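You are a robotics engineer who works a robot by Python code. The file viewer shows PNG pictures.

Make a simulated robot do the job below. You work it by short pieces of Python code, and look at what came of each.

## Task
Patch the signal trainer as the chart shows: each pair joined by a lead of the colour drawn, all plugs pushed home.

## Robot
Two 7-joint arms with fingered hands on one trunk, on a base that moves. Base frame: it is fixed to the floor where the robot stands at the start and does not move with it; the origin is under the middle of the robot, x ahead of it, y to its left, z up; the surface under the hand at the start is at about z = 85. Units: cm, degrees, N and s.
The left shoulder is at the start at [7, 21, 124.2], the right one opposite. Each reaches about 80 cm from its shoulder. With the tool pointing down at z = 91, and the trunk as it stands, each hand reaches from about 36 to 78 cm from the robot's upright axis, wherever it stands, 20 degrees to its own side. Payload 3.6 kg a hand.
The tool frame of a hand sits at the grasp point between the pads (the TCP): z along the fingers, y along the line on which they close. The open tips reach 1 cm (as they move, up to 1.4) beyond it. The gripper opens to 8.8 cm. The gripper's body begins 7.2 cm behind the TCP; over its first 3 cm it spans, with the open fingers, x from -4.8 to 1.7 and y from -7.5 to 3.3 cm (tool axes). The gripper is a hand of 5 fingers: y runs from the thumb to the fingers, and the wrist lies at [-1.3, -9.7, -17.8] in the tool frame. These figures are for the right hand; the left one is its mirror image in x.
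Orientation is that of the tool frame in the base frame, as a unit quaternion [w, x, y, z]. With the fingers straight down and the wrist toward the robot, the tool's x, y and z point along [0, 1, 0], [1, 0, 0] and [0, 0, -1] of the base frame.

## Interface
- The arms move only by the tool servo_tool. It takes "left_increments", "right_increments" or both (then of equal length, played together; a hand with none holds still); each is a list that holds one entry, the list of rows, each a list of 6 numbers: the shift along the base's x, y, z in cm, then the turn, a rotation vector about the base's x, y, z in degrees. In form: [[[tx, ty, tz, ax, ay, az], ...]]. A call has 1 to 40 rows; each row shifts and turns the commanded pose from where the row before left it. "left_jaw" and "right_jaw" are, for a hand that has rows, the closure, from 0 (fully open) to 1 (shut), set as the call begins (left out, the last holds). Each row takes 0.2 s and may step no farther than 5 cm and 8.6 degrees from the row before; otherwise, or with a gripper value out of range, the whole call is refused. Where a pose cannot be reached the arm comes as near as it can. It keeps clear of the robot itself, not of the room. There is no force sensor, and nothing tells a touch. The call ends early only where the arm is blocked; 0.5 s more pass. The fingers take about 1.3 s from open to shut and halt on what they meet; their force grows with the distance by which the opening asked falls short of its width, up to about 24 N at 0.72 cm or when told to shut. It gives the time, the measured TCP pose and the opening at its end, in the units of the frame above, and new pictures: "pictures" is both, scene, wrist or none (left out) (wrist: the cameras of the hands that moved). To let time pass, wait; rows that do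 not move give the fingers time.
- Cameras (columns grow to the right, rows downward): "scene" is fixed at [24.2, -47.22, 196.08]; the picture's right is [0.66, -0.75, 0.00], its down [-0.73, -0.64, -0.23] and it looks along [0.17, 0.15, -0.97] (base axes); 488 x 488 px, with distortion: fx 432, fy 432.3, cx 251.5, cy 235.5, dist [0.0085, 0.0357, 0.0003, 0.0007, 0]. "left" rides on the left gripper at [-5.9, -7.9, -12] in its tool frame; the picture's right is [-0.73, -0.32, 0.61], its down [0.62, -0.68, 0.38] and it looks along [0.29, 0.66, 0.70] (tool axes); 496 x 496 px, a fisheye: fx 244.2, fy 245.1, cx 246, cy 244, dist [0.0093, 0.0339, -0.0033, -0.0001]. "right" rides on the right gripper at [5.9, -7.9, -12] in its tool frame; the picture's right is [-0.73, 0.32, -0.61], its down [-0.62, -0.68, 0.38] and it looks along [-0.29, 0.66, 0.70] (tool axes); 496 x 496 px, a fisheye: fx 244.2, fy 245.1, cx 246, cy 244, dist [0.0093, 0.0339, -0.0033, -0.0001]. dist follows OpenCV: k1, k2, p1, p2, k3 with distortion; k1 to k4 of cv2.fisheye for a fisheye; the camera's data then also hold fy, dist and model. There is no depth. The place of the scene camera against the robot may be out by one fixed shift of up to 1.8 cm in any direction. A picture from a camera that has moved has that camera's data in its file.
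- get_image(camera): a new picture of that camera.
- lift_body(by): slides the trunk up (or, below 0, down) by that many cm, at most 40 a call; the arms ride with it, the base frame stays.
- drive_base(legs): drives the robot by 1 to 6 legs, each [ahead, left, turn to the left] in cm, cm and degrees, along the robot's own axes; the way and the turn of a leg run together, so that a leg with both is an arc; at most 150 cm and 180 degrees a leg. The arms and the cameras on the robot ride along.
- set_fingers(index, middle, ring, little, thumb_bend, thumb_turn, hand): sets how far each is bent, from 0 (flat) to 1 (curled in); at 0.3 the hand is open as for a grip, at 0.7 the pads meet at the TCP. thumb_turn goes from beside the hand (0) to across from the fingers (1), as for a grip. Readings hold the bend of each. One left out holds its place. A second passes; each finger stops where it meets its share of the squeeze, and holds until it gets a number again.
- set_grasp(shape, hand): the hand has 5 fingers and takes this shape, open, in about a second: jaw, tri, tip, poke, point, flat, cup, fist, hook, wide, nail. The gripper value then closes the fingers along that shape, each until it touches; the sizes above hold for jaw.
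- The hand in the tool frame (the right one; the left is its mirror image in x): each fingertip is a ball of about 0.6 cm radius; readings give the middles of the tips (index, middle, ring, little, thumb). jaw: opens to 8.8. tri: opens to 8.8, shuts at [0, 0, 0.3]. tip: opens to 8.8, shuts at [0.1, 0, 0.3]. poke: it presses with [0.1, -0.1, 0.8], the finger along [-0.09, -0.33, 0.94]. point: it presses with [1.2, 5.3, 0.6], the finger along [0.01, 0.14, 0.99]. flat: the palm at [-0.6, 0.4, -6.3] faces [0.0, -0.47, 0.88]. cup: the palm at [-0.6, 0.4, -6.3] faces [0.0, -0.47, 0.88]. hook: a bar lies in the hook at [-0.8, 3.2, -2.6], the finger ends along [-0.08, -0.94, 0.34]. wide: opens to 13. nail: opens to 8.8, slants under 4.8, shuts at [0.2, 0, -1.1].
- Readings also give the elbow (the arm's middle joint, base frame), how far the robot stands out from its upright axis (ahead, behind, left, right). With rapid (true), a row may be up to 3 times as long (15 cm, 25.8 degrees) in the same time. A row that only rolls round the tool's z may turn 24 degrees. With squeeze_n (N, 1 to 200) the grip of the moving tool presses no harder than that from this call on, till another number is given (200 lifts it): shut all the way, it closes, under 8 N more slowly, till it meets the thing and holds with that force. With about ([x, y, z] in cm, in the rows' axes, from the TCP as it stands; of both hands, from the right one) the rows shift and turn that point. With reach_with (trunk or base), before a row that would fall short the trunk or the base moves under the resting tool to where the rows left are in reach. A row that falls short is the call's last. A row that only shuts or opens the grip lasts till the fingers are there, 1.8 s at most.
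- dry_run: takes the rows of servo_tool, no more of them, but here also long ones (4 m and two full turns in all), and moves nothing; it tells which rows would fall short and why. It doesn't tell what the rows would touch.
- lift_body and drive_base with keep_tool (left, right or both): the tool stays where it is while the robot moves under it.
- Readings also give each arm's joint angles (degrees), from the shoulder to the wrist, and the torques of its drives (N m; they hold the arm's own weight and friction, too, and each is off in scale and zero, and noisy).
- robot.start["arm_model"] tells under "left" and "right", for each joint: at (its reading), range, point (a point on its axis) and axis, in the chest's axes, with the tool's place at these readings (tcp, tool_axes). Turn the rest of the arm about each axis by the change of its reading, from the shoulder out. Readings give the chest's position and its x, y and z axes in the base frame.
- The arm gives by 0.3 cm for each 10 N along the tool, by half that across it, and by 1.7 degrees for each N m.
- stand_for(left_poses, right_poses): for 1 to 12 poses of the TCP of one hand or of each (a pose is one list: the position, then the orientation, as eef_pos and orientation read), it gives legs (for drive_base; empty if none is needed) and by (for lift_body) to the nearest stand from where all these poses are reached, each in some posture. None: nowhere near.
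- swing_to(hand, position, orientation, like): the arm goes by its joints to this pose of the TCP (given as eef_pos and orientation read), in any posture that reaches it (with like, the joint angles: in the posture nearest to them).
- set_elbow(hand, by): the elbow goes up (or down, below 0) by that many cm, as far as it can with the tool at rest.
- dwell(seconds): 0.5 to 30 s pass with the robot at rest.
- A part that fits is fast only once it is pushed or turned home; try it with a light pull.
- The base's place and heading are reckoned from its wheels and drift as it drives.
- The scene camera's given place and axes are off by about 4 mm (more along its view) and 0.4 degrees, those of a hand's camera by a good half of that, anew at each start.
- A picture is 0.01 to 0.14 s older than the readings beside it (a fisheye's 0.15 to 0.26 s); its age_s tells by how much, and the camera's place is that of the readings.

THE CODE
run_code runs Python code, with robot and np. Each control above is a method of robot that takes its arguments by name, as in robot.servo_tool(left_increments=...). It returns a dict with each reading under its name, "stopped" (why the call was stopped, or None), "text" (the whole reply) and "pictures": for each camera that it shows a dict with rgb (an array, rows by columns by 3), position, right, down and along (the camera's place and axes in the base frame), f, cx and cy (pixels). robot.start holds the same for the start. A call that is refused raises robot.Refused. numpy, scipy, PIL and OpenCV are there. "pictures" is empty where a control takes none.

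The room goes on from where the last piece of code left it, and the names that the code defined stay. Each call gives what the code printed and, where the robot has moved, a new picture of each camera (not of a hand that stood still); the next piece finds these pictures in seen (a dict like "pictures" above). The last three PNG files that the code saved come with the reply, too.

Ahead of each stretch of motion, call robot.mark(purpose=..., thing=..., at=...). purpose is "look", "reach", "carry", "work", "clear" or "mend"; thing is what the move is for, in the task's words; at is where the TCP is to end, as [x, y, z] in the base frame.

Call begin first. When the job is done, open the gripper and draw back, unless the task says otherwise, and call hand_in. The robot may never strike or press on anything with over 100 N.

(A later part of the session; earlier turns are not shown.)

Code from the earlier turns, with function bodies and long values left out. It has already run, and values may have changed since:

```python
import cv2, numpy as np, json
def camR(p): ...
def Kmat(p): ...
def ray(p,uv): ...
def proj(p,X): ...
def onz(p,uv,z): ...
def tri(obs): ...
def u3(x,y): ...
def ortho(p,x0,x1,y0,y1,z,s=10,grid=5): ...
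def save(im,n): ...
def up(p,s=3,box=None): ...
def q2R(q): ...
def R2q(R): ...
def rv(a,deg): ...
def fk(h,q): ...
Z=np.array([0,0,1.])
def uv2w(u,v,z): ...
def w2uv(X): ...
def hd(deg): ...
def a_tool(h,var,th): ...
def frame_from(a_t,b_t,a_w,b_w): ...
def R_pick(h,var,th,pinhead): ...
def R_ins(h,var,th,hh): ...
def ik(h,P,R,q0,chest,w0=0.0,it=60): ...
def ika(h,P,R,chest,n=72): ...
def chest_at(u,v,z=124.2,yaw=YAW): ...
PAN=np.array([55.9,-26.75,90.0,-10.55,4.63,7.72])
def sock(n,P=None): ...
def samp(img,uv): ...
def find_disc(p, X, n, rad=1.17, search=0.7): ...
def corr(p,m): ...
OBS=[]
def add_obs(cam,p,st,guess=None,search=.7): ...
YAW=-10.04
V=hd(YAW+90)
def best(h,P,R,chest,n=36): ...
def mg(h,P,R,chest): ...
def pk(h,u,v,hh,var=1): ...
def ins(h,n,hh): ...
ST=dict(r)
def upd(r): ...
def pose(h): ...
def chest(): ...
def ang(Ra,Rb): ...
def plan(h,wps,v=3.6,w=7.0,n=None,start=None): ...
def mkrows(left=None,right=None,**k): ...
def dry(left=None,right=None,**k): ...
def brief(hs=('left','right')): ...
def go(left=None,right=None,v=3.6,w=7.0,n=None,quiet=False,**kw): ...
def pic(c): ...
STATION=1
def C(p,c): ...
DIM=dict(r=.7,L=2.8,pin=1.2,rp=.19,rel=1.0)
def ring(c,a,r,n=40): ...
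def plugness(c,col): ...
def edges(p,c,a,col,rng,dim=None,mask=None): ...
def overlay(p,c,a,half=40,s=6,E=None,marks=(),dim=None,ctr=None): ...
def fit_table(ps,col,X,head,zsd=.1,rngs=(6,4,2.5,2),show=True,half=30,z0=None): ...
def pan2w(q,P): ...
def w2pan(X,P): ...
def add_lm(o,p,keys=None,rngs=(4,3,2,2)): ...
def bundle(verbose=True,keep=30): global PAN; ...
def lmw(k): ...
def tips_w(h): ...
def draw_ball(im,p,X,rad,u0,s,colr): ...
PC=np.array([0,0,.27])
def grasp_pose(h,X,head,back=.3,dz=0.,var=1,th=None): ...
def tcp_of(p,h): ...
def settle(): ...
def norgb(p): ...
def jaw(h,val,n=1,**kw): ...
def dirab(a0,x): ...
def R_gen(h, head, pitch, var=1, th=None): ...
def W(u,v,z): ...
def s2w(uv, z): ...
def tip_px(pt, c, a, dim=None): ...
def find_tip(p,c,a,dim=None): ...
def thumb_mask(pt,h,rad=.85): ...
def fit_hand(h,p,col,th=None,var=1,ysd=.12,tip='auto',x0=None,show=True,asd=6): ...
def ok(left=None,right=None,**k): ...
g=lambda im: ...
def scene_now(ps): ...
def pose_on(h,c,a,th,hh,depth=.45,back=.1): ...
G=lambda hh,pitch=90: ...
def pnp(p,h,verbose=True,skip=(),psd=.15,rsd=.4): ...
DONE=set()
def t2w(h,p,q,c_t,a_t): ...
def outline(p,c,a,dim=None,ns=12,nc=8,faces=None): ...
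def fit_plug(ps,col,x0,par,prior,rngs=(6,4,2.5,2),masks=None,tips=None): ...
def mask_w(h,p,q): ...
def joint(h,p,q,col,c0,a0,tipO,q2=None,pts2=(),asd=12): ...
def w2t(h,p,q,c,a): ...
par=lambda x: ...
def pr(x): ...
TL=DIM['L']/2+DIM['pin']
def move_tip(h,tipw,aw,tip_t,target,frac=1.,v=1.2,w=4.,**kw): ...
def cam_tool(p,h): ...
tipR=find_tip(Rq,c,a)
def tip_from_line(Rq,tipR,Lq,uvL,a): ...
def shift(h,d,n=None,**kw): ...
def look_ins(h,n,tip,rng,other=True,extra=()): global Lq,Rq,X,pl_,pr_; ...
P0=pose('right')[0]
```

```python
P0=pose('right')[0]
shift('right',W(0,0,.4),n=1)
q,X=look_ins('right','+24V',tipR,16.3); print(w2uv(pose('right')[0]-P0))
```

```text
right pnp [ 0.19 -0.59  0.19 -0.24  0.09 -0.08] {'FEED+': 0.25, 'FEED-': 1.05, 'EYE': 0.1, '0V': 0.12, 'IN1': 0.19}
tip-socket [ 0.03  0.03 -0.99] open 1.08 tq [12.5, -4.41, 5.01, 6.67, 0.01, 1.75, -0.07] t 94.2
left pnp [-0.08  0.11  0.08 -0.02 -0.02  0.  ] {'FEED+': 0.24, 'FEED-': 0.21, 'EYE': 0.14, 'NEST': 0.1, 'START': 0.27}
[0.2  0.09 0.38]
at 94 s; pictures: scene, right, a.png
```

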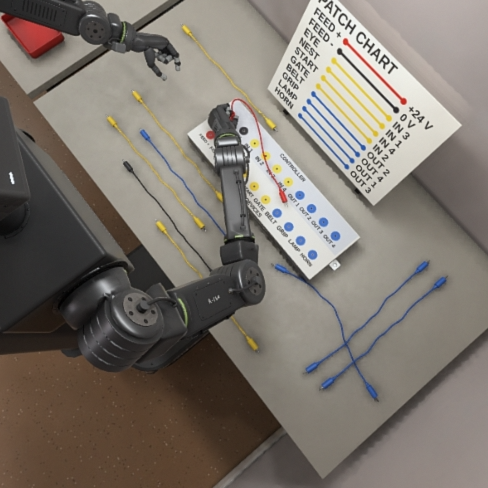

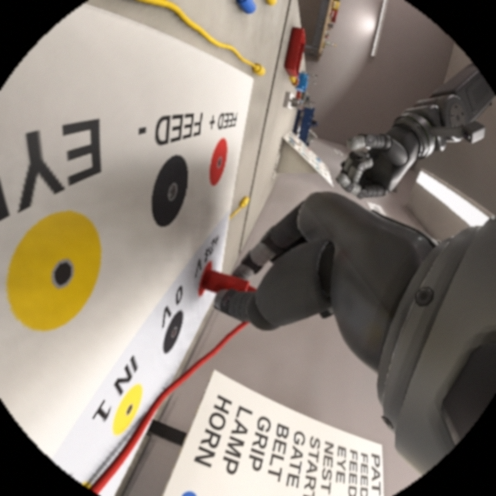

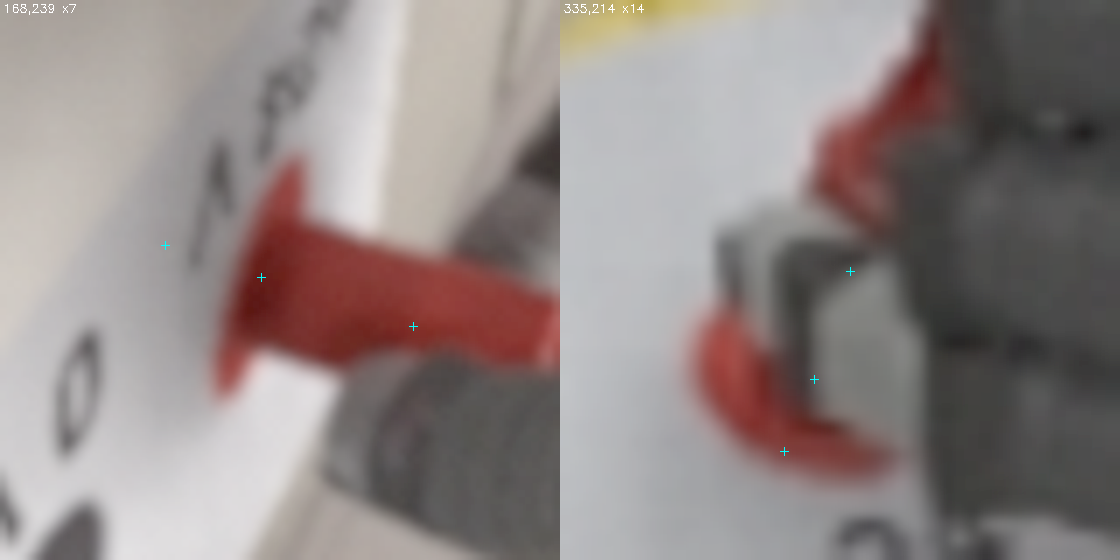

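```python
DONE.add('+24V')
X2=s2w([(285,197)],90.8); print(w2uv(X2))
P,R=pose('right'); hz=R[:,2]*[1,1,0]; hz/=np.linalg.norm(hz)
Pv=W(62,-34,96); Rv=R_gen('right',175,90,th=35)
pth=[(P-3.5*hz+2*Z,R),(W(55,-10,101),R_gen('right',188,90,th=35)),(Pv,Rv)]
print(ok(right=pth))
robot.mark(purpose='clear',thing='red plug in +24 V',at=[float(x) for x in Pv])
jaw('right',.66)
r=go(right=pth,v=4); settle(); brief()
```

```text
[ 60.12 -21.38  90.8 ]
every row is in reach
right open 2.89 tips [-0.03, 2.03, 0.3] [0.11, -2.16, 0.32] bend [0.55, 0.93, 0.96, 0.96, 0.58, 1.0] None
right rows 14 err [-0.04  0.1   0.27] 0.17 open 2.89 q [20.0, 66.3, -51.8, 108.3, 53.7, -8.3, -62.7]
left uvz [56.58 19.87 99.11] open 2.92 q [97.6, 79.4, -134.3, 109.5, 103.1, -6.7, 21.3] elbow [ 25.57  41.56 130.68]
right uvz [ 61.94 -33.91  96.27] open 2.89 q [20.0, 66.3, -51.8, 108.3, 53.7, -8.3, -62.7] elbow [ 24.47 -57.19 118.67]
at 100 s; pictures: scene, right
```

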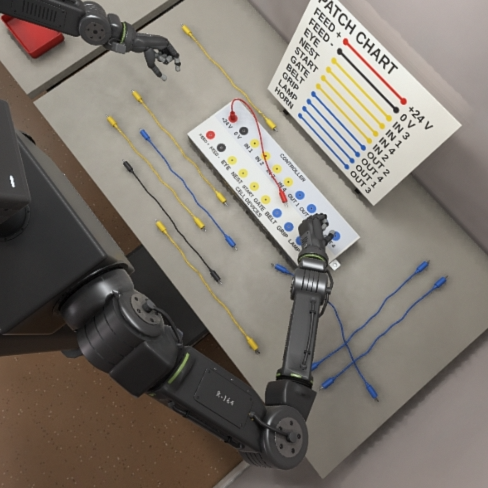

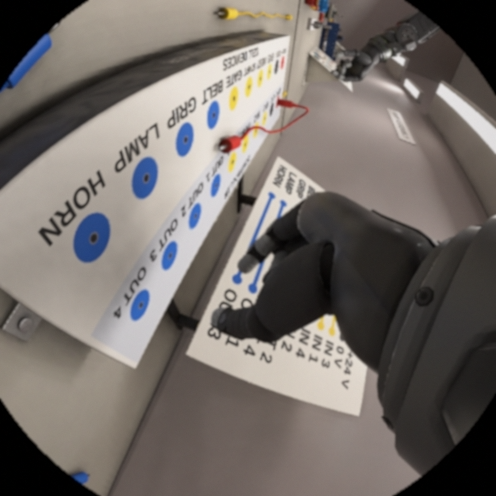

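```python
pr_=pic('right'); ps=pic('scene'); Rq,_=pnp(pr_,'right',psd=.4); Sc=scene_now(ps); zp=PAN[2]+DIM['r']
X2,h2=fit_table([Sc],'red',s2w([(284.5,197)],zp),YAW-115,zsd=.02,show=False)
X2,h2=fit_table([Sc,Rq],'red',X2,h2,zsd=.02,z0=zp,half=20)
TH=38
Pg,Rg=grasp_pose('left',X2,h2,back=.2); Ph=Pg+1.6*Z
pth=[(W(53,2,105),R_gen('left',-100,0)),(Pg+6*Z+1*V,Rg),(Ph,Rg)]
print(ok(left=pth+[(Pg,Rg)]))
```

```text
right pnp [-0.06 -0.44  0.08 -0.07  0.18 -0.13] {'START': 0.17, 'GATE': 0.04, 'BELT': 0.07, 'GRIP': 0.04, 'LAMP': 0.06, 'HORN': 0.06, 'IN3': 0.54, 'IN4': 0.2, 'OUT1': 0.04, 'OUT2': 0.02, 'OUT3': 0.01, 'OUT4': 0.12}
plug uvz [ 59.85 -20.69  90.76] head(table) -108.5 n 34 rms 0.24 sd [0.03 0.04 0.02 1.9 ]
plug uvz [ 59.87 -20.69  90.75] head(table) -107.9 n 62 rms 0.31 sd [0.02 0.03 0.02 0.76]
every row is in reach
at 100 s; pictures: scene, a.png
```

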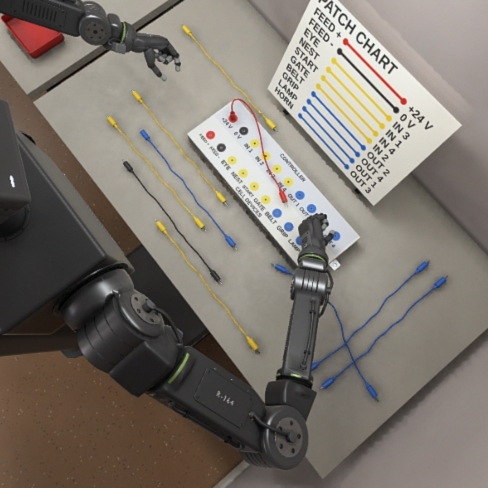

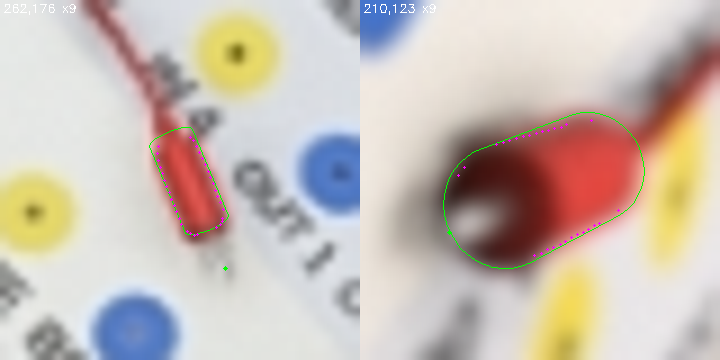

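```python
def keep(h,p,o):
    if len(o)>=3: OBS.append(dict(cam=h,p=norgb(p),st=STATION,names=[n for n,_ in o],uv=np.array([u for _,u in o])))
keep('right',pr_,_)
robot.mark(purpose='reach',thing='red lead, second plug',at=[float(x) for x in Pg])
r=go(left=pth,v=4,left_jaw=.7); settle()
pl_=pic('left'); Lq,o=pnp(pl_,'left',psd=.4); keep('left',pl_,o); Lc=C(pl_,'left')
Xq,hq=fit_table([Lq],'red',X2,h2,zsd=.02,z0=zp,show=False)
ct,at=w2t('left',pl_,Lq,Xq,hd(hq)); print('in tool',ct,at, 'down in tool',w2t('left',pl_,Lq,Xq,-Z)[1])
pr_=pic('right'); Rq,_=pnp(pr_,'right',psd=.4,verbose=False)
save(np.hstack([g(overlay(Lq,Xq,hd(hq),50,6)),g(overlay(Rq,Xq,hd(hq),50,6,ctr=Xq+2*Z))]),'a.png')
```

```text
left rows 14 err [ 0.27  0.15 -0.08] 0.27 open 2.84 q [64.1, 19.0, -102.1, 85.5, 30.4, -23.1, 95.8]
left pnp [ 0.19 -0.05  0.12 -0.13  0.   -0.01] {'NEST': 0.21, 'START': 0.08, 'GATE': 0.3, 'BELT': 0.07, 'GRIP': 0.04, 'LAMP': 0.05, 'HORN': 0.07, 'OUT2': 0.03, 'OUT3': 0.02, 'OUT4': 0.09}
plug uvz [ 59.78 -20.98  90.76] head(table) -108.7 n 26 rms 0.27 sd [0.01 0.02 0.02 0.67]
in tool [ 0.51 -0.12  1.85] [-0.79 -0.02  0.61] down in tool [ 0.61 -0.    0.79]
at 104 s; pictures: scene, left, a.png
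```

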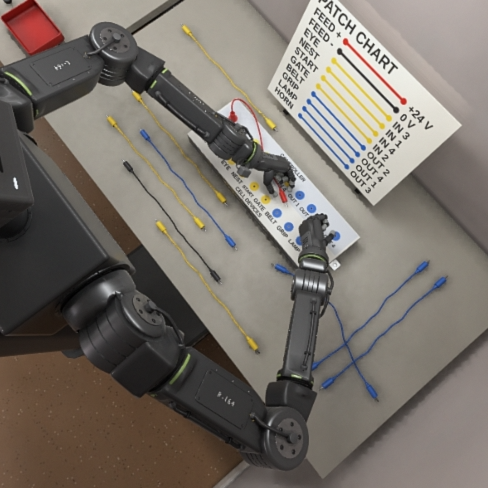

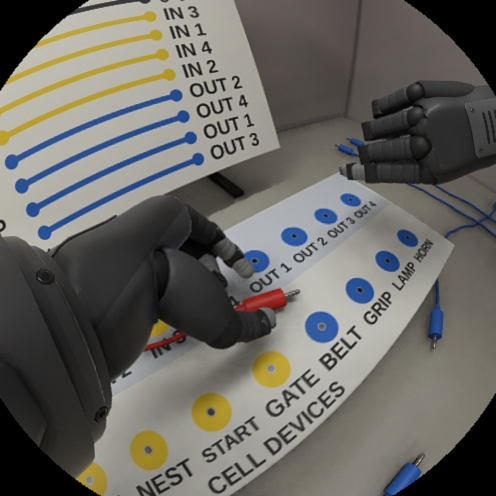

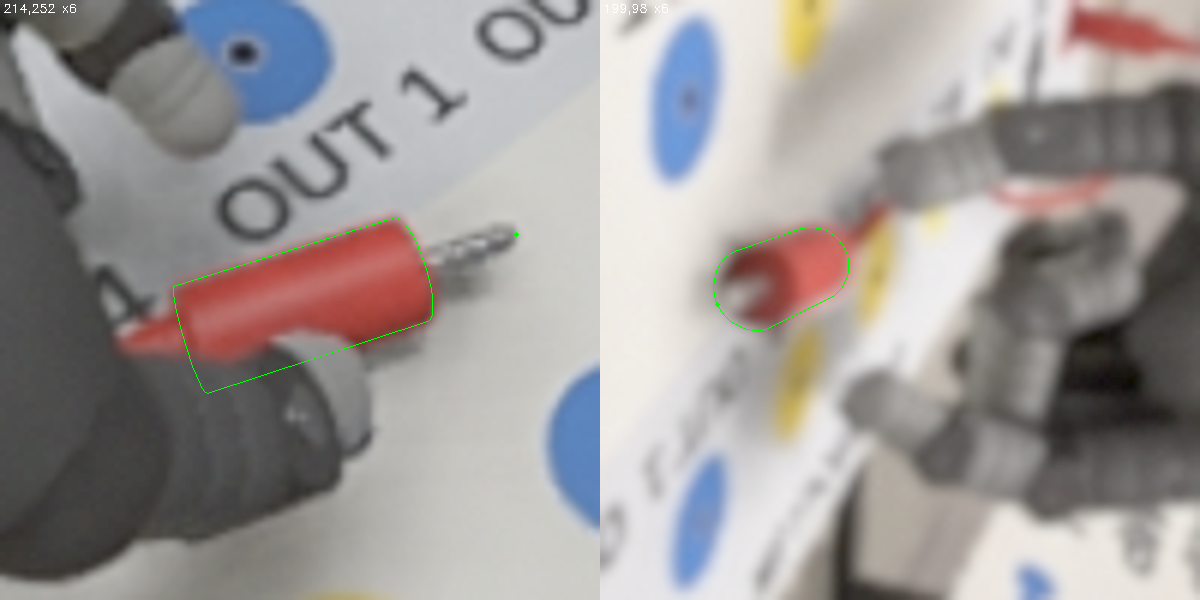

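```python
def lower_on(h,ct,at,dn,back=.2,press=.15,**kw):
    # shift and yaw the hand so that the plug (tool frame) comes between the tips
    P,R=pose(h); a0=a_tool(h,1,TH); yaw=np.degrees(np.arctan2(np.cross(a0,at)@(-dn),a0@at)); Q=rv(Z,yaw if abs(yaw)>1.5 else 1e-6); R2=Q@R
    Xw=P+R@ct; P2=Xw-R2@(PC+back*a0)-press*Z
    return go(**{h:[(P2,R2)]},v=.8,**kw)
dn=w2t('left',pl_,Lq,Xq,-Z)[1]; print(ST['left_joint torques'])
r=lower_on('left',ct,at,dn); settle(); print(ST['left_joint torques'])
def side_view(col,Xq,hq):
    global pl_,pr_,Lq,Rq
    pl_=pic('left'); Lq,o=pnp(pl_,'left',psd=.4,verbose=False); pr_=pic('right'); Rq,_=pnp(pr_,'right',psd=.4,verbose=False)
    print('tips(true) above panel',[round(float(t2w('left',pl_,Lq,np.array(t),Z)[0][2]-PAN[2]),2) for t in (ST['left_fingertips'][0],ST['left_fingertips'][4],PC)],'plug in tool',w2t('left',pl_,Lq,Xq,hd(hq)))
    return np.hstack([g(overlay(Lq,Xq,hd(hq),42,7))[:588],g(np.rot90(overlay(Rq,Xq,None,30,10,ctr=Xq+.8*Z)))[:588]])
im1=side_view('red',Xq,hq); save(im1,'a.png')
```

```text
[13.82, -0.93, 6.56, 1.83, -0.21, 0.79, -0.01]
left rows 4 err [-0.13  0.11  0.21] 0.1 open 2.78 q [62.1, 17.8, -102.4, 82.9, 27.9, -21.6, 96.9]
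[11.5, -0.79, 5.58, 1.47, -0.22, 0.22, -0.13]
tips(true) above panel [0.66, 0.7, 0.6] plug in tool (array([-0.37,  0.15,  0.49]), array([-0.79, -0.02,  0.61]))
at 106 s; pictures: scene, left, a.png
```

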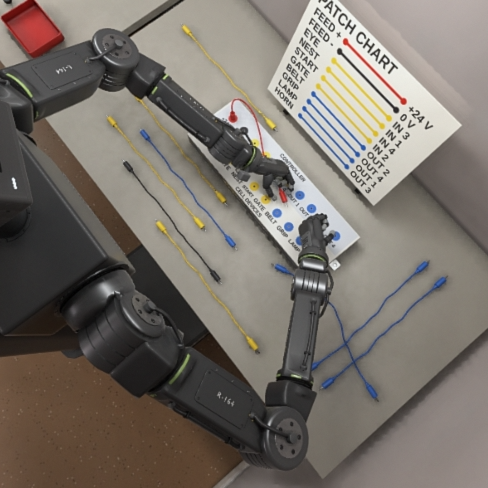

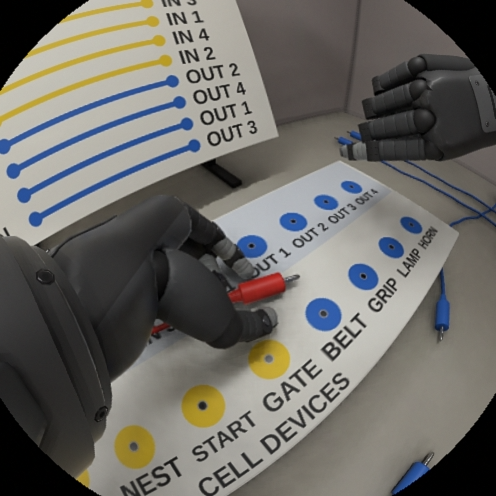

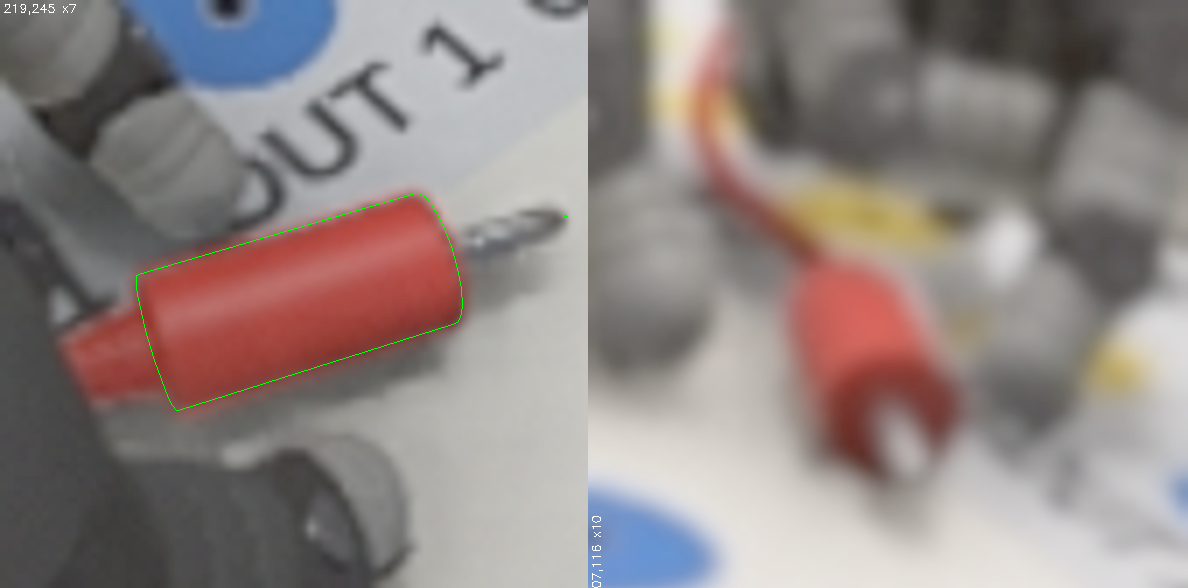

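```python
jaw('left',1.0,squeeze_n=10); settle(); im1=side_view('red',Xq,hq)
robot.mark(purpose='carry',thing='red plug to FEED+',at=[float(x) for x in sock('FEED+')+[0,0,1.7]])
shift('left',[0,0,1.6],n=2); settle(); print(ST['left_opening'],ST['left_fingertips'])
pl_=pic('left'); Lq,o=pnp(pl_,'left',psd=.4,verbose=False); pr_=pic('right'); Rq,_=pnp(pr_,'right',psd=.4,verbose=False)
ct,at,xt,im=fit_hand('left',pl_,'red',show=False); c,a=t2w('left',pl_,Lq,ct,at)
im2=np.hstack([g(overlay(Lq,c,a,42,7))[:588],g(np.rot90(overlay(Rq,c,a,30,10,ctr=c+.8*Z)))[:588]]); save(np.vstack([im1,im2]),'a.png')
```

```text
left open 1.95 tips [-0.12, 1.08, 0.12] [-0.11, -1.03, 0.04] bend [0.66, 0.99, 1.0, 1.0, 0.62, 1.0] None
tips(true) above panel [0.68, 0.74, 0.49] plug in tool (array([-0.43,  0.19,  0.4 ]), array([-0.79, -0.02,  0.61]))
1.43 [[-0.11, 1.07, 0.3], [0.67, -0.32, -4.66], [2.06, -0.37, -5.28], [3.08, -0.53, -5.8], [-0.06, -1.18, 0.2]]
in hand c [-0.35 -0.03  0.47] a [-0.79 -0.03  0.62] dang [-0.04 -1.88] n 25 rms 0.19 | ahead 0.40, outward -0.06, y -0.02 sd [0.04 0.07 0.11 0.94 0.66] tip [300.31 278.25]
at 108 s; pictures: scene, left, a.png
```

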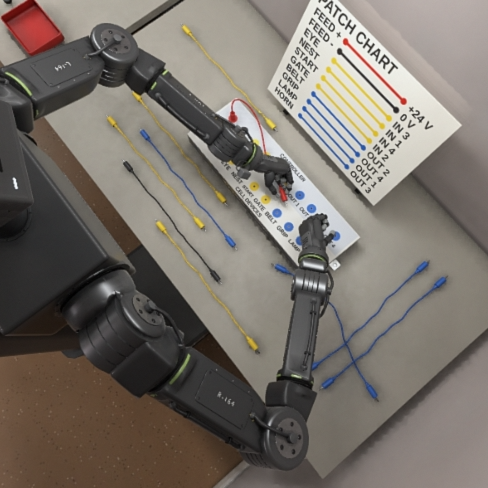

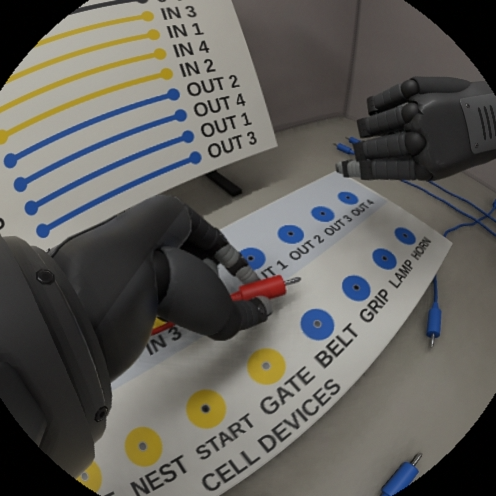

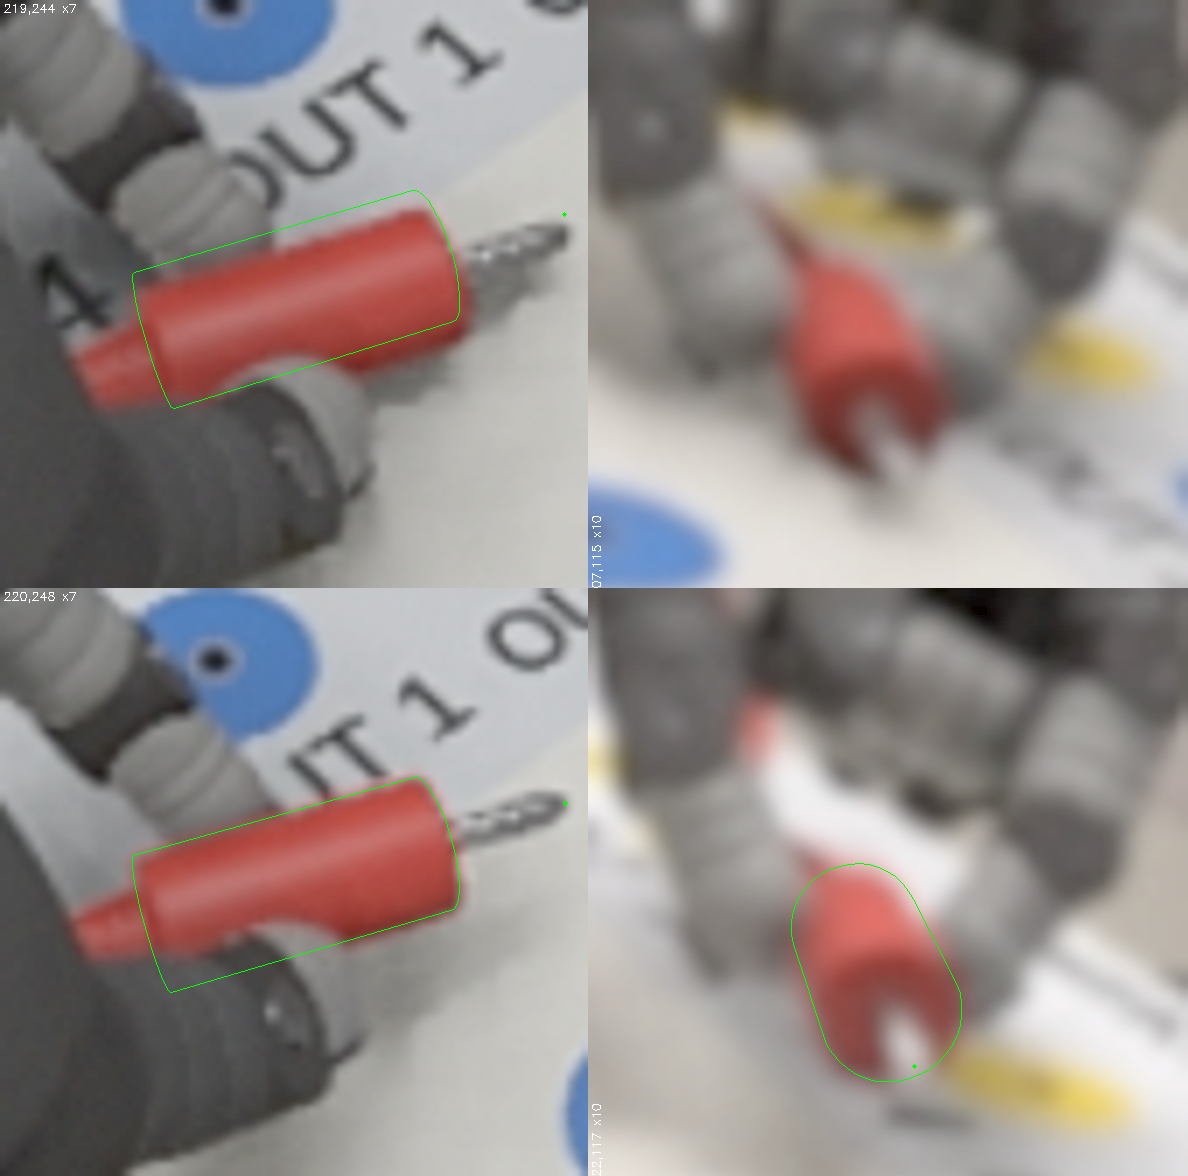

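```python
GL=lambda hh,pitch=90,th=36: R_gen('left',hh+180,pitch,th=th)
GR=lambda hh,pitch=90,th=36: R_gen('right',hh+180,pitch,th=th)
pth=[(W(57,-13,100),R_gen('left',-125,22,th=36)),(W(55,4,104),R_gen('left',-160,60,th=36)),(W(57,20,100),GL(-8,85))]
pr2=[(W(56,-12,98),GR(8))]
t=ok(left=pth+[(W(56.4,5,95),GL(-10))]); print(t,ok(right=pr2))
r=go(left=pth,v=3.6,w=7.5); print(ST['left_opening'],ST['time_s'])
```

```text
every row is in reach right hand would fall short: row 7, 8 (row 7: the arm would meet the other arm; short by 0.7 cm and 0.0 degrees; the last pose is in reach with the trunk moved by 5.0 cm; with reach_with the robot looks for a place from which the rows are in reach)
left rows 18 err [ 0.14 -0.17  0.18] 0.36 open 1.1 q [23.7, 81.5, -54.0, 110.3, 136.8, -21.4, -139.2]
1.1 113.4
at 114 s; pictures: scene, left
```

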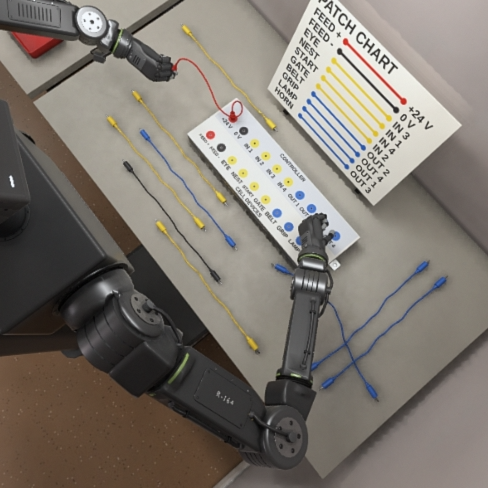

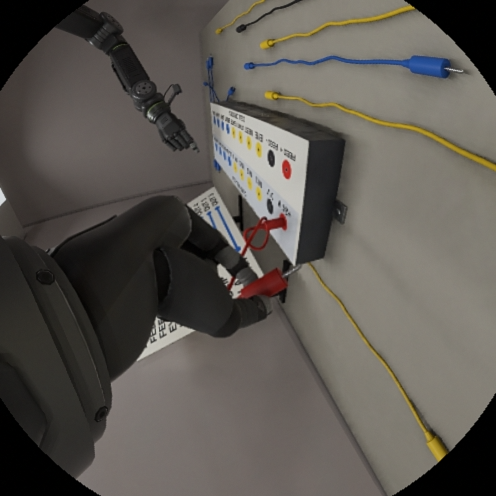

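```python
t=ok(left=[(W(56.4,5,95.5),GL(-10))],right=pr2); print(t)
r=go(left=[(W(56.4,5,95.5),GL(-10))],right=pr2,v=3.2); settle(); print(ST['left_opening'],ST['time_s'])
pl_=pic('left'); Lq,o=pnp(pl_,'left',psd=.4); keep('left',pl_,o); pr_=pic('right'); Rq,o=pnp(pr_,'right',psd=.4); keep('right',pr_,o)
ct,at,xt,im=fit_hand('left',pl_,'red',show=False,asd=15); c,a=t2w('left',pl_,Lq,ct,at); S=sock('FEED+'); print('tip-socket',w2uv(c+TL*a-S),'axis',w2uv(a))
save(np.hstack([g(np.rot90(overlay(Lq,c,a,50,6,marks=[S],ctr=c+1.5*a),-1)),g(np.rot90(overlay(Rq,c,a,30,10,marks=[S],ctr=c+1.5*a)))]),'a.png')
```

```text
every row is in reach
left rows 9 err [-0.17  0.2  -0.06] 0.37 open 0.94 q [23.9, 61.6, -61.5, 116.5, 51.9, -12.5, -68.8]
right rows 9 err [ 0.21  0.08 -0.23] 0.49 open 2.89 q [14.5, 36.2, -48.2, 120.4, 27.1, -38.3, -57.4]
0.94 116.5
left pnp [-0.13 -0.29 -0.02 -0.2  -0.03  0.02] {'FEED+': 0.09, 'FEED-': 0.16, 'EYE': 0.05, 'NEST': 0.34, '0V': 0.15, 'IN1': 0.17, 'IN2': 0.17}
right pnp [ 0.09 -0.43  0.1  -0.08  0.2  -0.13] {'FEED+': 0.12, 'FEED-': 0.05, 'EYE': 0.05, 'NEST': 0.07, 'START': 0.05, 'GATE': 0.01, 'BELT': 0.08, '0V': 0.12, 'IN1': 0.09, 'IN2': 0.08, 'IN3': 0.01, 'IN4': 0.05, 'OUT1': 0.05}
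in hand c [-0.77 -0.11  0.27] a [-0.54  0.36  0.76] dang [-17.01  22.72] n 27 rms 0.56 | ahead 0.38, outward -0.57, y -0.24 sd [0.05 0.08 0.13 1.09 0.72] tip [292.5  270.58]
tip-socket [ 0.64 -0.24  2.12] axis [ 0.23 -0.4  -0.89]
at 117 s; pictures: scene, right, left, a.png
```

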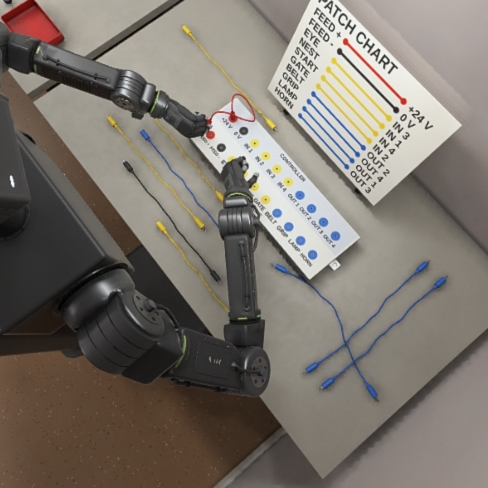

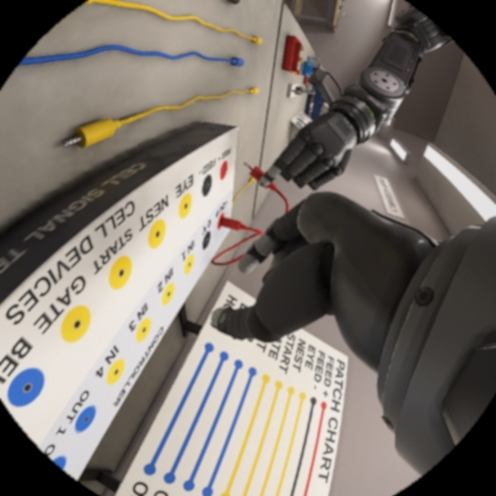

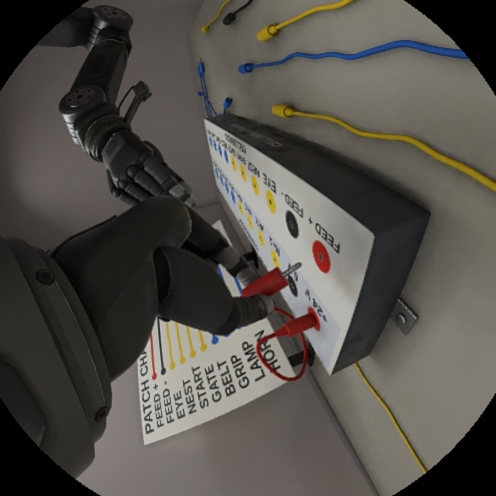

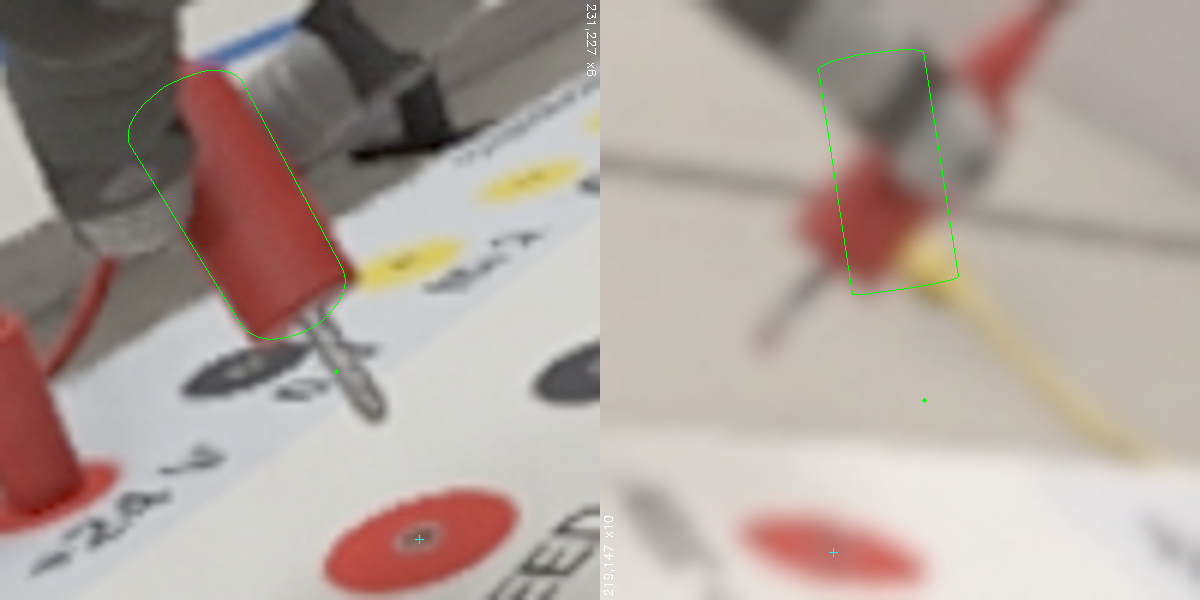

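```python
def view(q,ctr,cm=7,N=480,gam=.7):
    d=ctr-q['position']; D=np.linalg.norm(d); d/=D; rt=np.cross(d,Z); rt/=np.linalg.norm(rt); dn=np.cross(d,rt); f=N*D/cm
    vc=dict(position=q['position'],right=rt,down=dn,along=d,f=f,fy=f,cx=N/2-.5,cy=N/2-.5,dist=np.zeros(5),model='radial')
    i,j=np.mgrid[:N,:N]; uv=proj(q,q['position']+d+((j-vc['cx'])/f)[...,None]*rt+((i-vc['cy'])/f)[...,None]*dn).astype(np.float32)
    im=cv2.remap(q['rgb'],uv[...,0],uv[...,1],cv2.INTER_CUBIC); vc['rgb']=np.ascontiguousarray(np.clip((im/255.)**gam*255,0,255).astype(np.uint8)); return vc
def draw(vc,c=None,a=None,marks=(),lines=()):
    im=vc['rgb'].copy(); f=lambda X:np.round(proj(vc,X)).astype(np.int32); t=lambda X:tuple(int(v) for v in f(X))
    if a is not None:
        cv2.polylines(im,[cv2.convexHull(f(np.vstack([ring(c+a*DIM['L']/2,a,DIM['r']),ring(c-a*DIM['L']/2,a,DIM['r'])])))],True,(0,255,0),1)
        cv2.circle(im,t(c+a*TL),2,(0,255,0),-1); cv2.circle(im,t(c-a*(DIM['L']/2+1)),2,(0,255,0),-1)
    for X in marks: cv2.drawMarker(im,t(X),(0,255,255),cv2.MARKER_CROSS,9,1)
    for A,B in lines: cv2.line(im,t(A),t(B),(0,255,255),1)
    return im
def v2p(vc,q,xy): return proj(q,vc['position']+10*ray(vc,xy)[0])
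tipL=np.array([300.9,263.4]); X,e=tri([(Lq,tipL),(Rq,(243.0,162.1))]); print(w2uv(X-S),e)
def joint2(h,p,q,q2,col,c0,a0,tip1,tip2=None,asd=15,rngs=(5,3,2),m2=None):
    x0=np.r_[c0,0,0]; par=lambda x:(x[:3],dirab(a0,x[3:]),DIM); pm=t2w(h,p,q,PC,Z)[0]; yw=t2w(h,p,q,PC,np.array([0,1.,0]))[1]
    def pr(x):
        c,a,_=par(x); d=c-pm; d=d-a*(d@a)
        return np.r_[(x-x0)/[.6,.6,.6,asd,asd],d@yw/.2,d/.3]
    x,info=fit_plug([q,q2],col,x0,par,pr,rngs=rngs,masks=[mask_w(h,p,q),m2 or (lambda uv,Y:np.linalg.norm(Y-pm)<1.15)],tips=[tip1,tip2]); c,a,_=par(x); return c,a,info
pm=t2w('left',pl_,Lq,PC,Z)[0]; a0=(X-pm)/np.linalg.norm(X-pm)
c,a,info=joint2('left',pl_,Lq,Rq,'red',X-TL*a0,a0,tipL,np.array([243.0,162.1])); print('tip-socket',w2uv(c+TL*a-S),'axis',w2uv(a),info['n'],info['rms'],'tool',w2t('left',pl_,Lq,c,a))
vl,vr=view(Lq,c+1.5*a),view(Rq,c+1.5*a); save(np.hstack([draw(vl,c,a,[S]),draw(vr,c,a,[S])]),'a.png')
```

```text
[-1.1   1.    2.12] [array([ 0.4, -0.3]), array([0.2, 0.2])]
tip-socket [-1.08  0.99  2.15] axis [-0.43  0.08 -0.9 ] 45 0.44 tool (array([-0.63, -0.03,  0.35]), array([-0.99, -0.  ,  0.17]))
at 117 s; pictures: a.png
```

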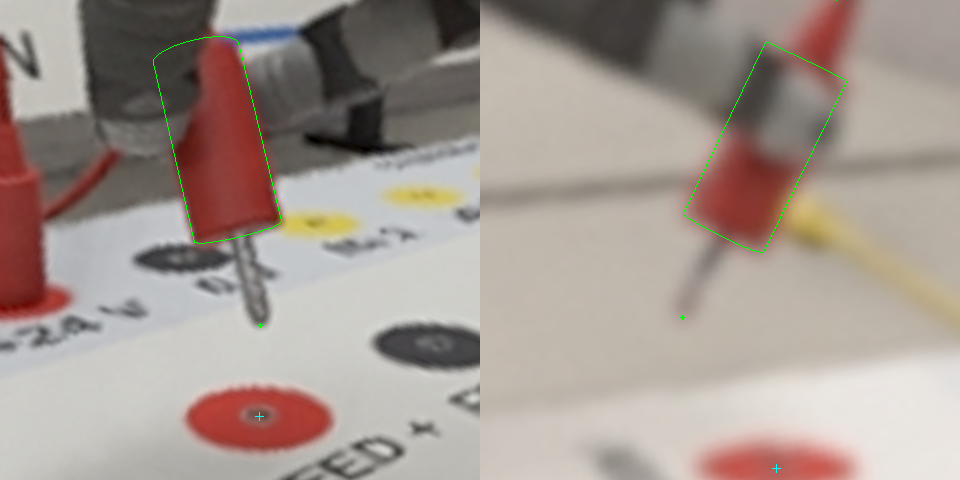

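```python
def auto_tip(q,c,a): 
    t=find_tip(q,c,a); return t
def measure(h,n,col,ct,at,t1=None,t2=None,two=True,show=True,cm=7):
    global M
    settle(); o='left' if h=='right' else 'right'; S=sock(n)
    p=pic(h); q,ob=pnp(p,h,psd=.4,verbose=False); c,a=t2w(h,p,q,ct,at); M=dict(h=h,n=n,col=col,p=p,q=q,S=S,ns=[k for k,_ in ob])
    if two: p2=pic(o); q2,ob2=pnp(p2,o,psd=.4,verbose=False); M.update(p2=p2,q2=q2,ns2=[k for k,_ in ob2])
    M.update(c=c,a=a); return refit(t1,t2,show,cm)
def refit(t1=None,t2=None,show=True,cm=7):
    h,p,q,S,c,a,col=[M[k] for k in ('h','p','q','S','c','a','col')]; q2=M.get('q2')
    if isinstance(t1,tuple): t1=v2p(M['v1'],q,t1)
    elif t1 is None: t1=find_tip(q,c,a)
    elif t1 is False: t1=None
    if isinstance(t2,tuple): t2=v2p(M['v2'],q2,t2)
    if q2 is not None: c,a,info=joint2(h,p,q,q2,col,c,a,t1,t2,asd=10)
    else:
        ct,at=w2t(h,p,q,c,a); a0=a_tool(h,1,TH); 
        pm=t2w(h,p,q,PC,Z)[0]; yw=t2w(h,p,q,PC,np.array([0,1.,0]))[1]; x0=np.r_[c,0,0]; a00=a; par=lambda x:(x[:3],dirab(a00,x[3:]),DIM)
        def pr(x):
            c,a,_=par(x); d=c-pm; d=d-a*(d@a); return np.r_[(x-x0)/[.6,.6,.6,10,10],d@yw/.1,d/.2,a@yw/.06]
        x,info=fit_plug([q],col,x0,par,pr,rngs=(5,3,2),masks=[mask_w(h,p,q)],tips=[t1]); c,a,_=par(x)
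    ct,at=w2t(h,p,q,c,a); M.update(c=c,a=a,ct=ct,at=at,tip=c+TL*a,t1=t1)
    print(M['n'],'tip-socket',w2uv(c+TL*a-S),'axis',w2uv(a),'tilt %.0f'%np.degrees(np.arccos(-a[2])),'| tool',ct,at,'n',info['n'],'rms',info['rms'],'socks',len(M['ns']),len(M.get('ns2',[])),'open',ST[h+'_opening'],'tq',ST[h+'_joint torques'],'t',ST['time_s'])
    ctr=(c+S)/2+.3*Z if np.linalg.norm(c-S)<6 else c+a
    M['v1']=view(q,ctr,cm); ims=[draw(M['v1'],c,a,[S])]
    if q2 is not None: M['v2']=view(q2,ctr,cm); ims.append(draw(M['v2'],c,a,[S]))
    if show: save(np.hstack(ims),'a.png')
    return ct,at
ct,at=w2t('left',pl_,Lq,c,a)
r,Q=move_tip('left',c+TL*a,a,ct+TL*at,S+.35*Z,frac=.33,squeeze_n=14)
ct,at=measure('left','FEED+','red',ct,at)
```

```text
left rows 4 err [-0.09 -0.01 -0.07] 0.4 open 0.93 q [16.4, 56.6, -57.7, 111.5, 43.1, -4.3, -72.0]
FEED+ tip-socket [-0.1   0.14  0.33] axis [-0.32  0.13 -0.94] tilt 20 | tool [-0.62 -0.07  0.33] [-0.99 -0.07  0.13] n 44 rms 0.42 socks 2 13 open 0.93 tq [6.86, 4.73, 5.66, 3.24, -0.13, 0.89, -0.04] t 117.8
at 118 s; pictures: scene, left, a.png
```

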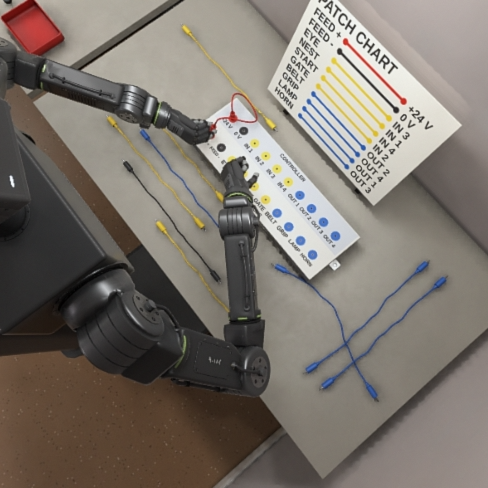

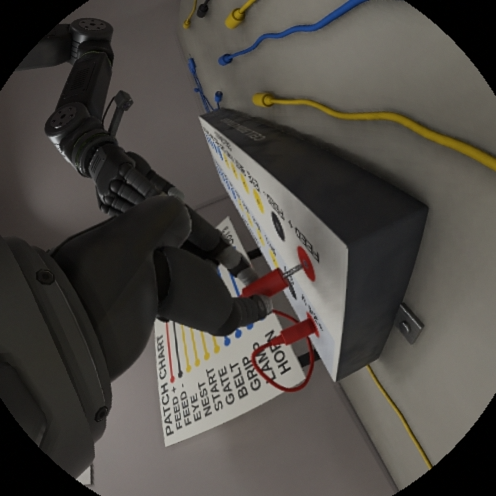

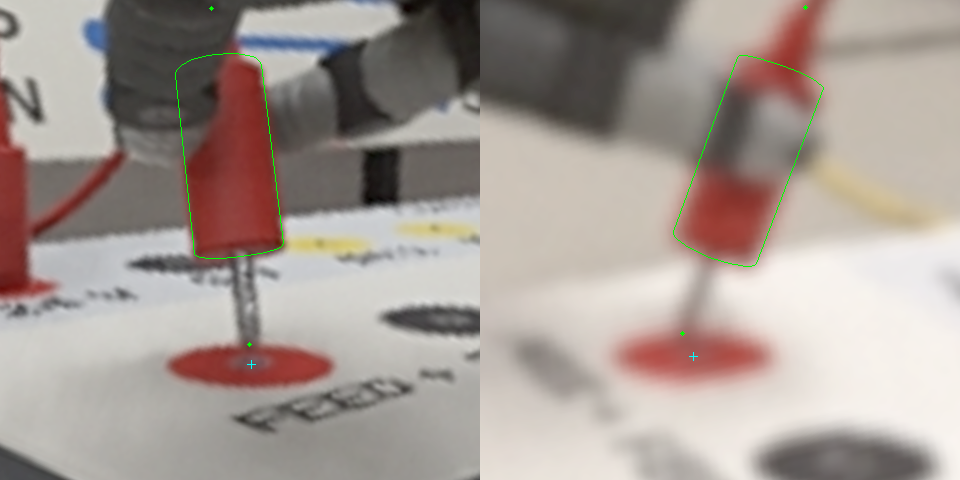

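```python
robot.mark(purpose='work',thing='red plug into FEED+',at=[float(x) for x in S+[0,0,1.7]])
def rows(h,ds,**kw):
    r=upd(robot.servo_tool(**{h+'_increments':[[[float(x) for x in d]+([0,0,0] if len(d)==3 else []) for d in ds]]},**kw))
    if r['stopped']: print('STOPPED',r['stopped'])
    return r
rows('left',[W(.11,-.1,-.1),W(-.02,0,-.3),W(-.05,.02,-.25)])
ct,at=measure('left','FEED+','red',ct,at,t1=False)
```

```text
FEED+ tip-socket [-0.21  0.28  0.08] axis [-0.46  0.26 -0.85] tilt 32 | tool [-0.44  0.04  0.41] [-0.98 -0.17 -0.06] n 41 rms 0.41 socks 2 13 open 0.86 tq [4.4, 5.98, 3.82, 1.83, -0.02, -0.14, 0.11] t 118.9
at 119 s; pictures: scene, left, a.png
```

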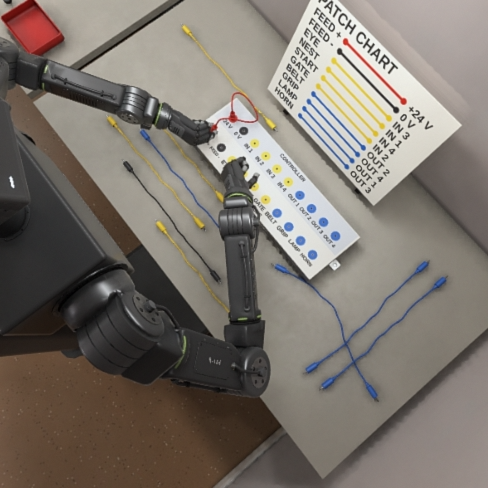

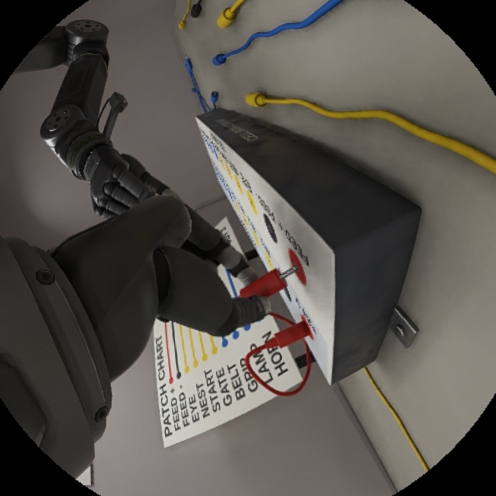

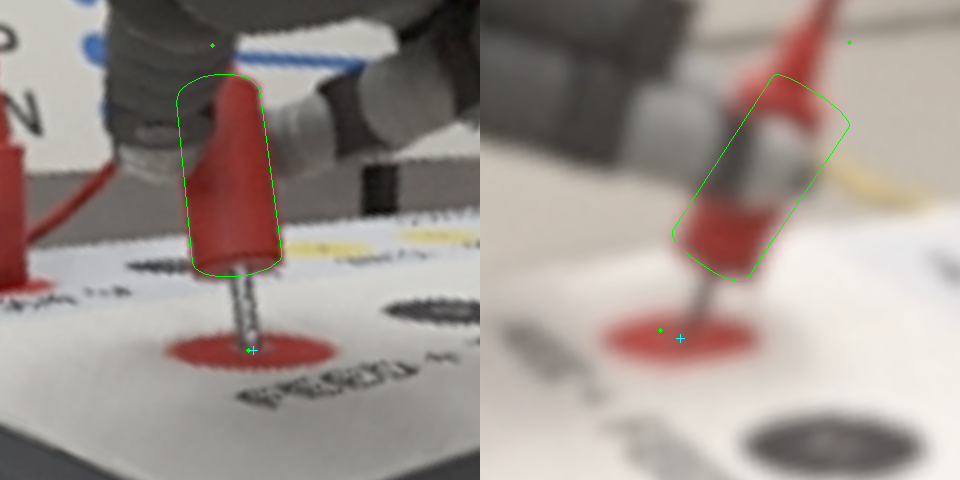

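```python
rows('left',[W(-.3,.12,.03),W(-.35,.14,0),W(-.35,.14,-.08)])
ct,at=measure('left','FEED+','red',np.array([-.45,0,.5]),a_tool('left',1,27),t1=False)
```

```text
FEED+ tip-socket [ 0.05 -0.1  -0.42] axis [ 0.04  0.03 -1.  ] tilt 3 | tool [-0.5  -0.04  0.19] [-0.87 -0.04  0.48] n 41 rms 0.44 socks 2 12 open 0.79 tq [7.25, 5.2, 4.89, 3.79, -0.02, 0.92, 0.09] t 120.1
at 120 s; pictures: scene, left, a.png
```

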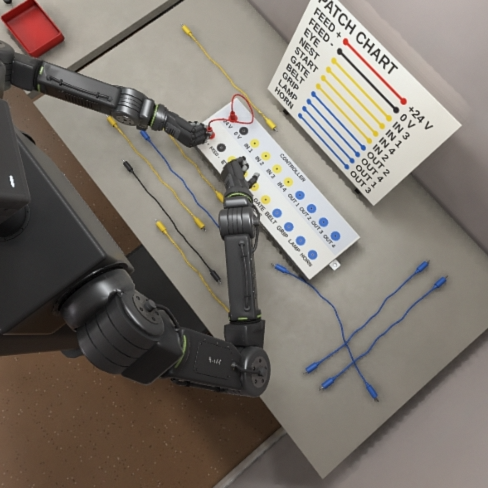

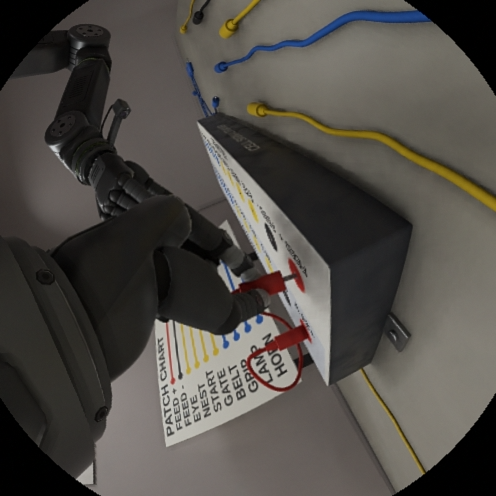

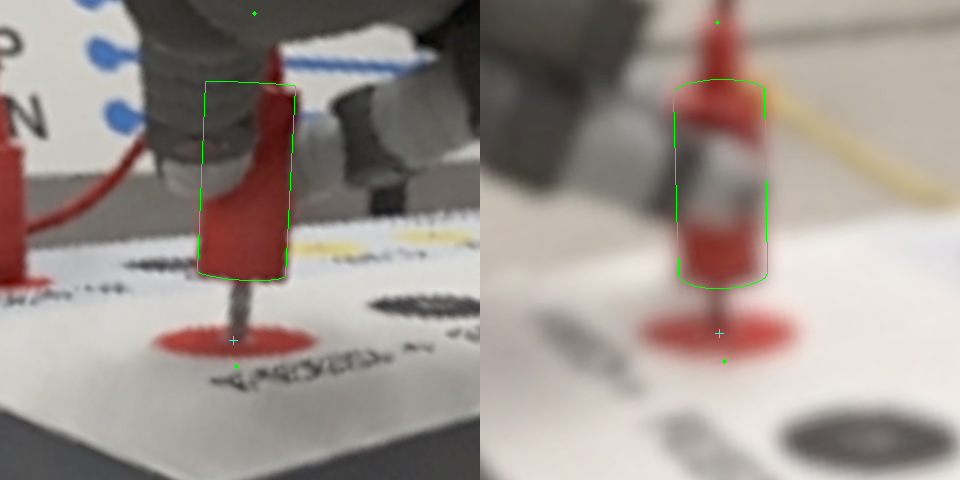

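```python
def check(h,n,two=True,cm=6):
    settle(); o='left' if h=='right' else 'right'; S=sock(n); ims=[]
    for k in ((h,o) if two else (h,)):
        q,_=pnp(pic(k),k,psd=.4,verbose=False,skip=(n,)); ims.append(draw(view(q,S+1.5*Z,cm,400),S+Z*DIM['L']/2,-Z))
    print(n,'open',ST[h+'_opening'],'tq',ST[h+'_joint torques'],'z',ST[h+'_eef_pos'][2],'t',ST['time_s']); return np.hstack(ims)
rows('left',[W(0,.03,-.3),W(0,0,-.55),W(0,0,-.55),W(0,0,-.5)],squeeze_n=22)
save(check('left','FEED+'),'a.png')
```

```text
no sockets
FEED+ open 0.67 tq [1.44, 5.89, -0.3, -1.49, 0.3, -1.95, 0.41] z 91.67 t 121.4
at 121 s; pictures: scene, left, a.png
```

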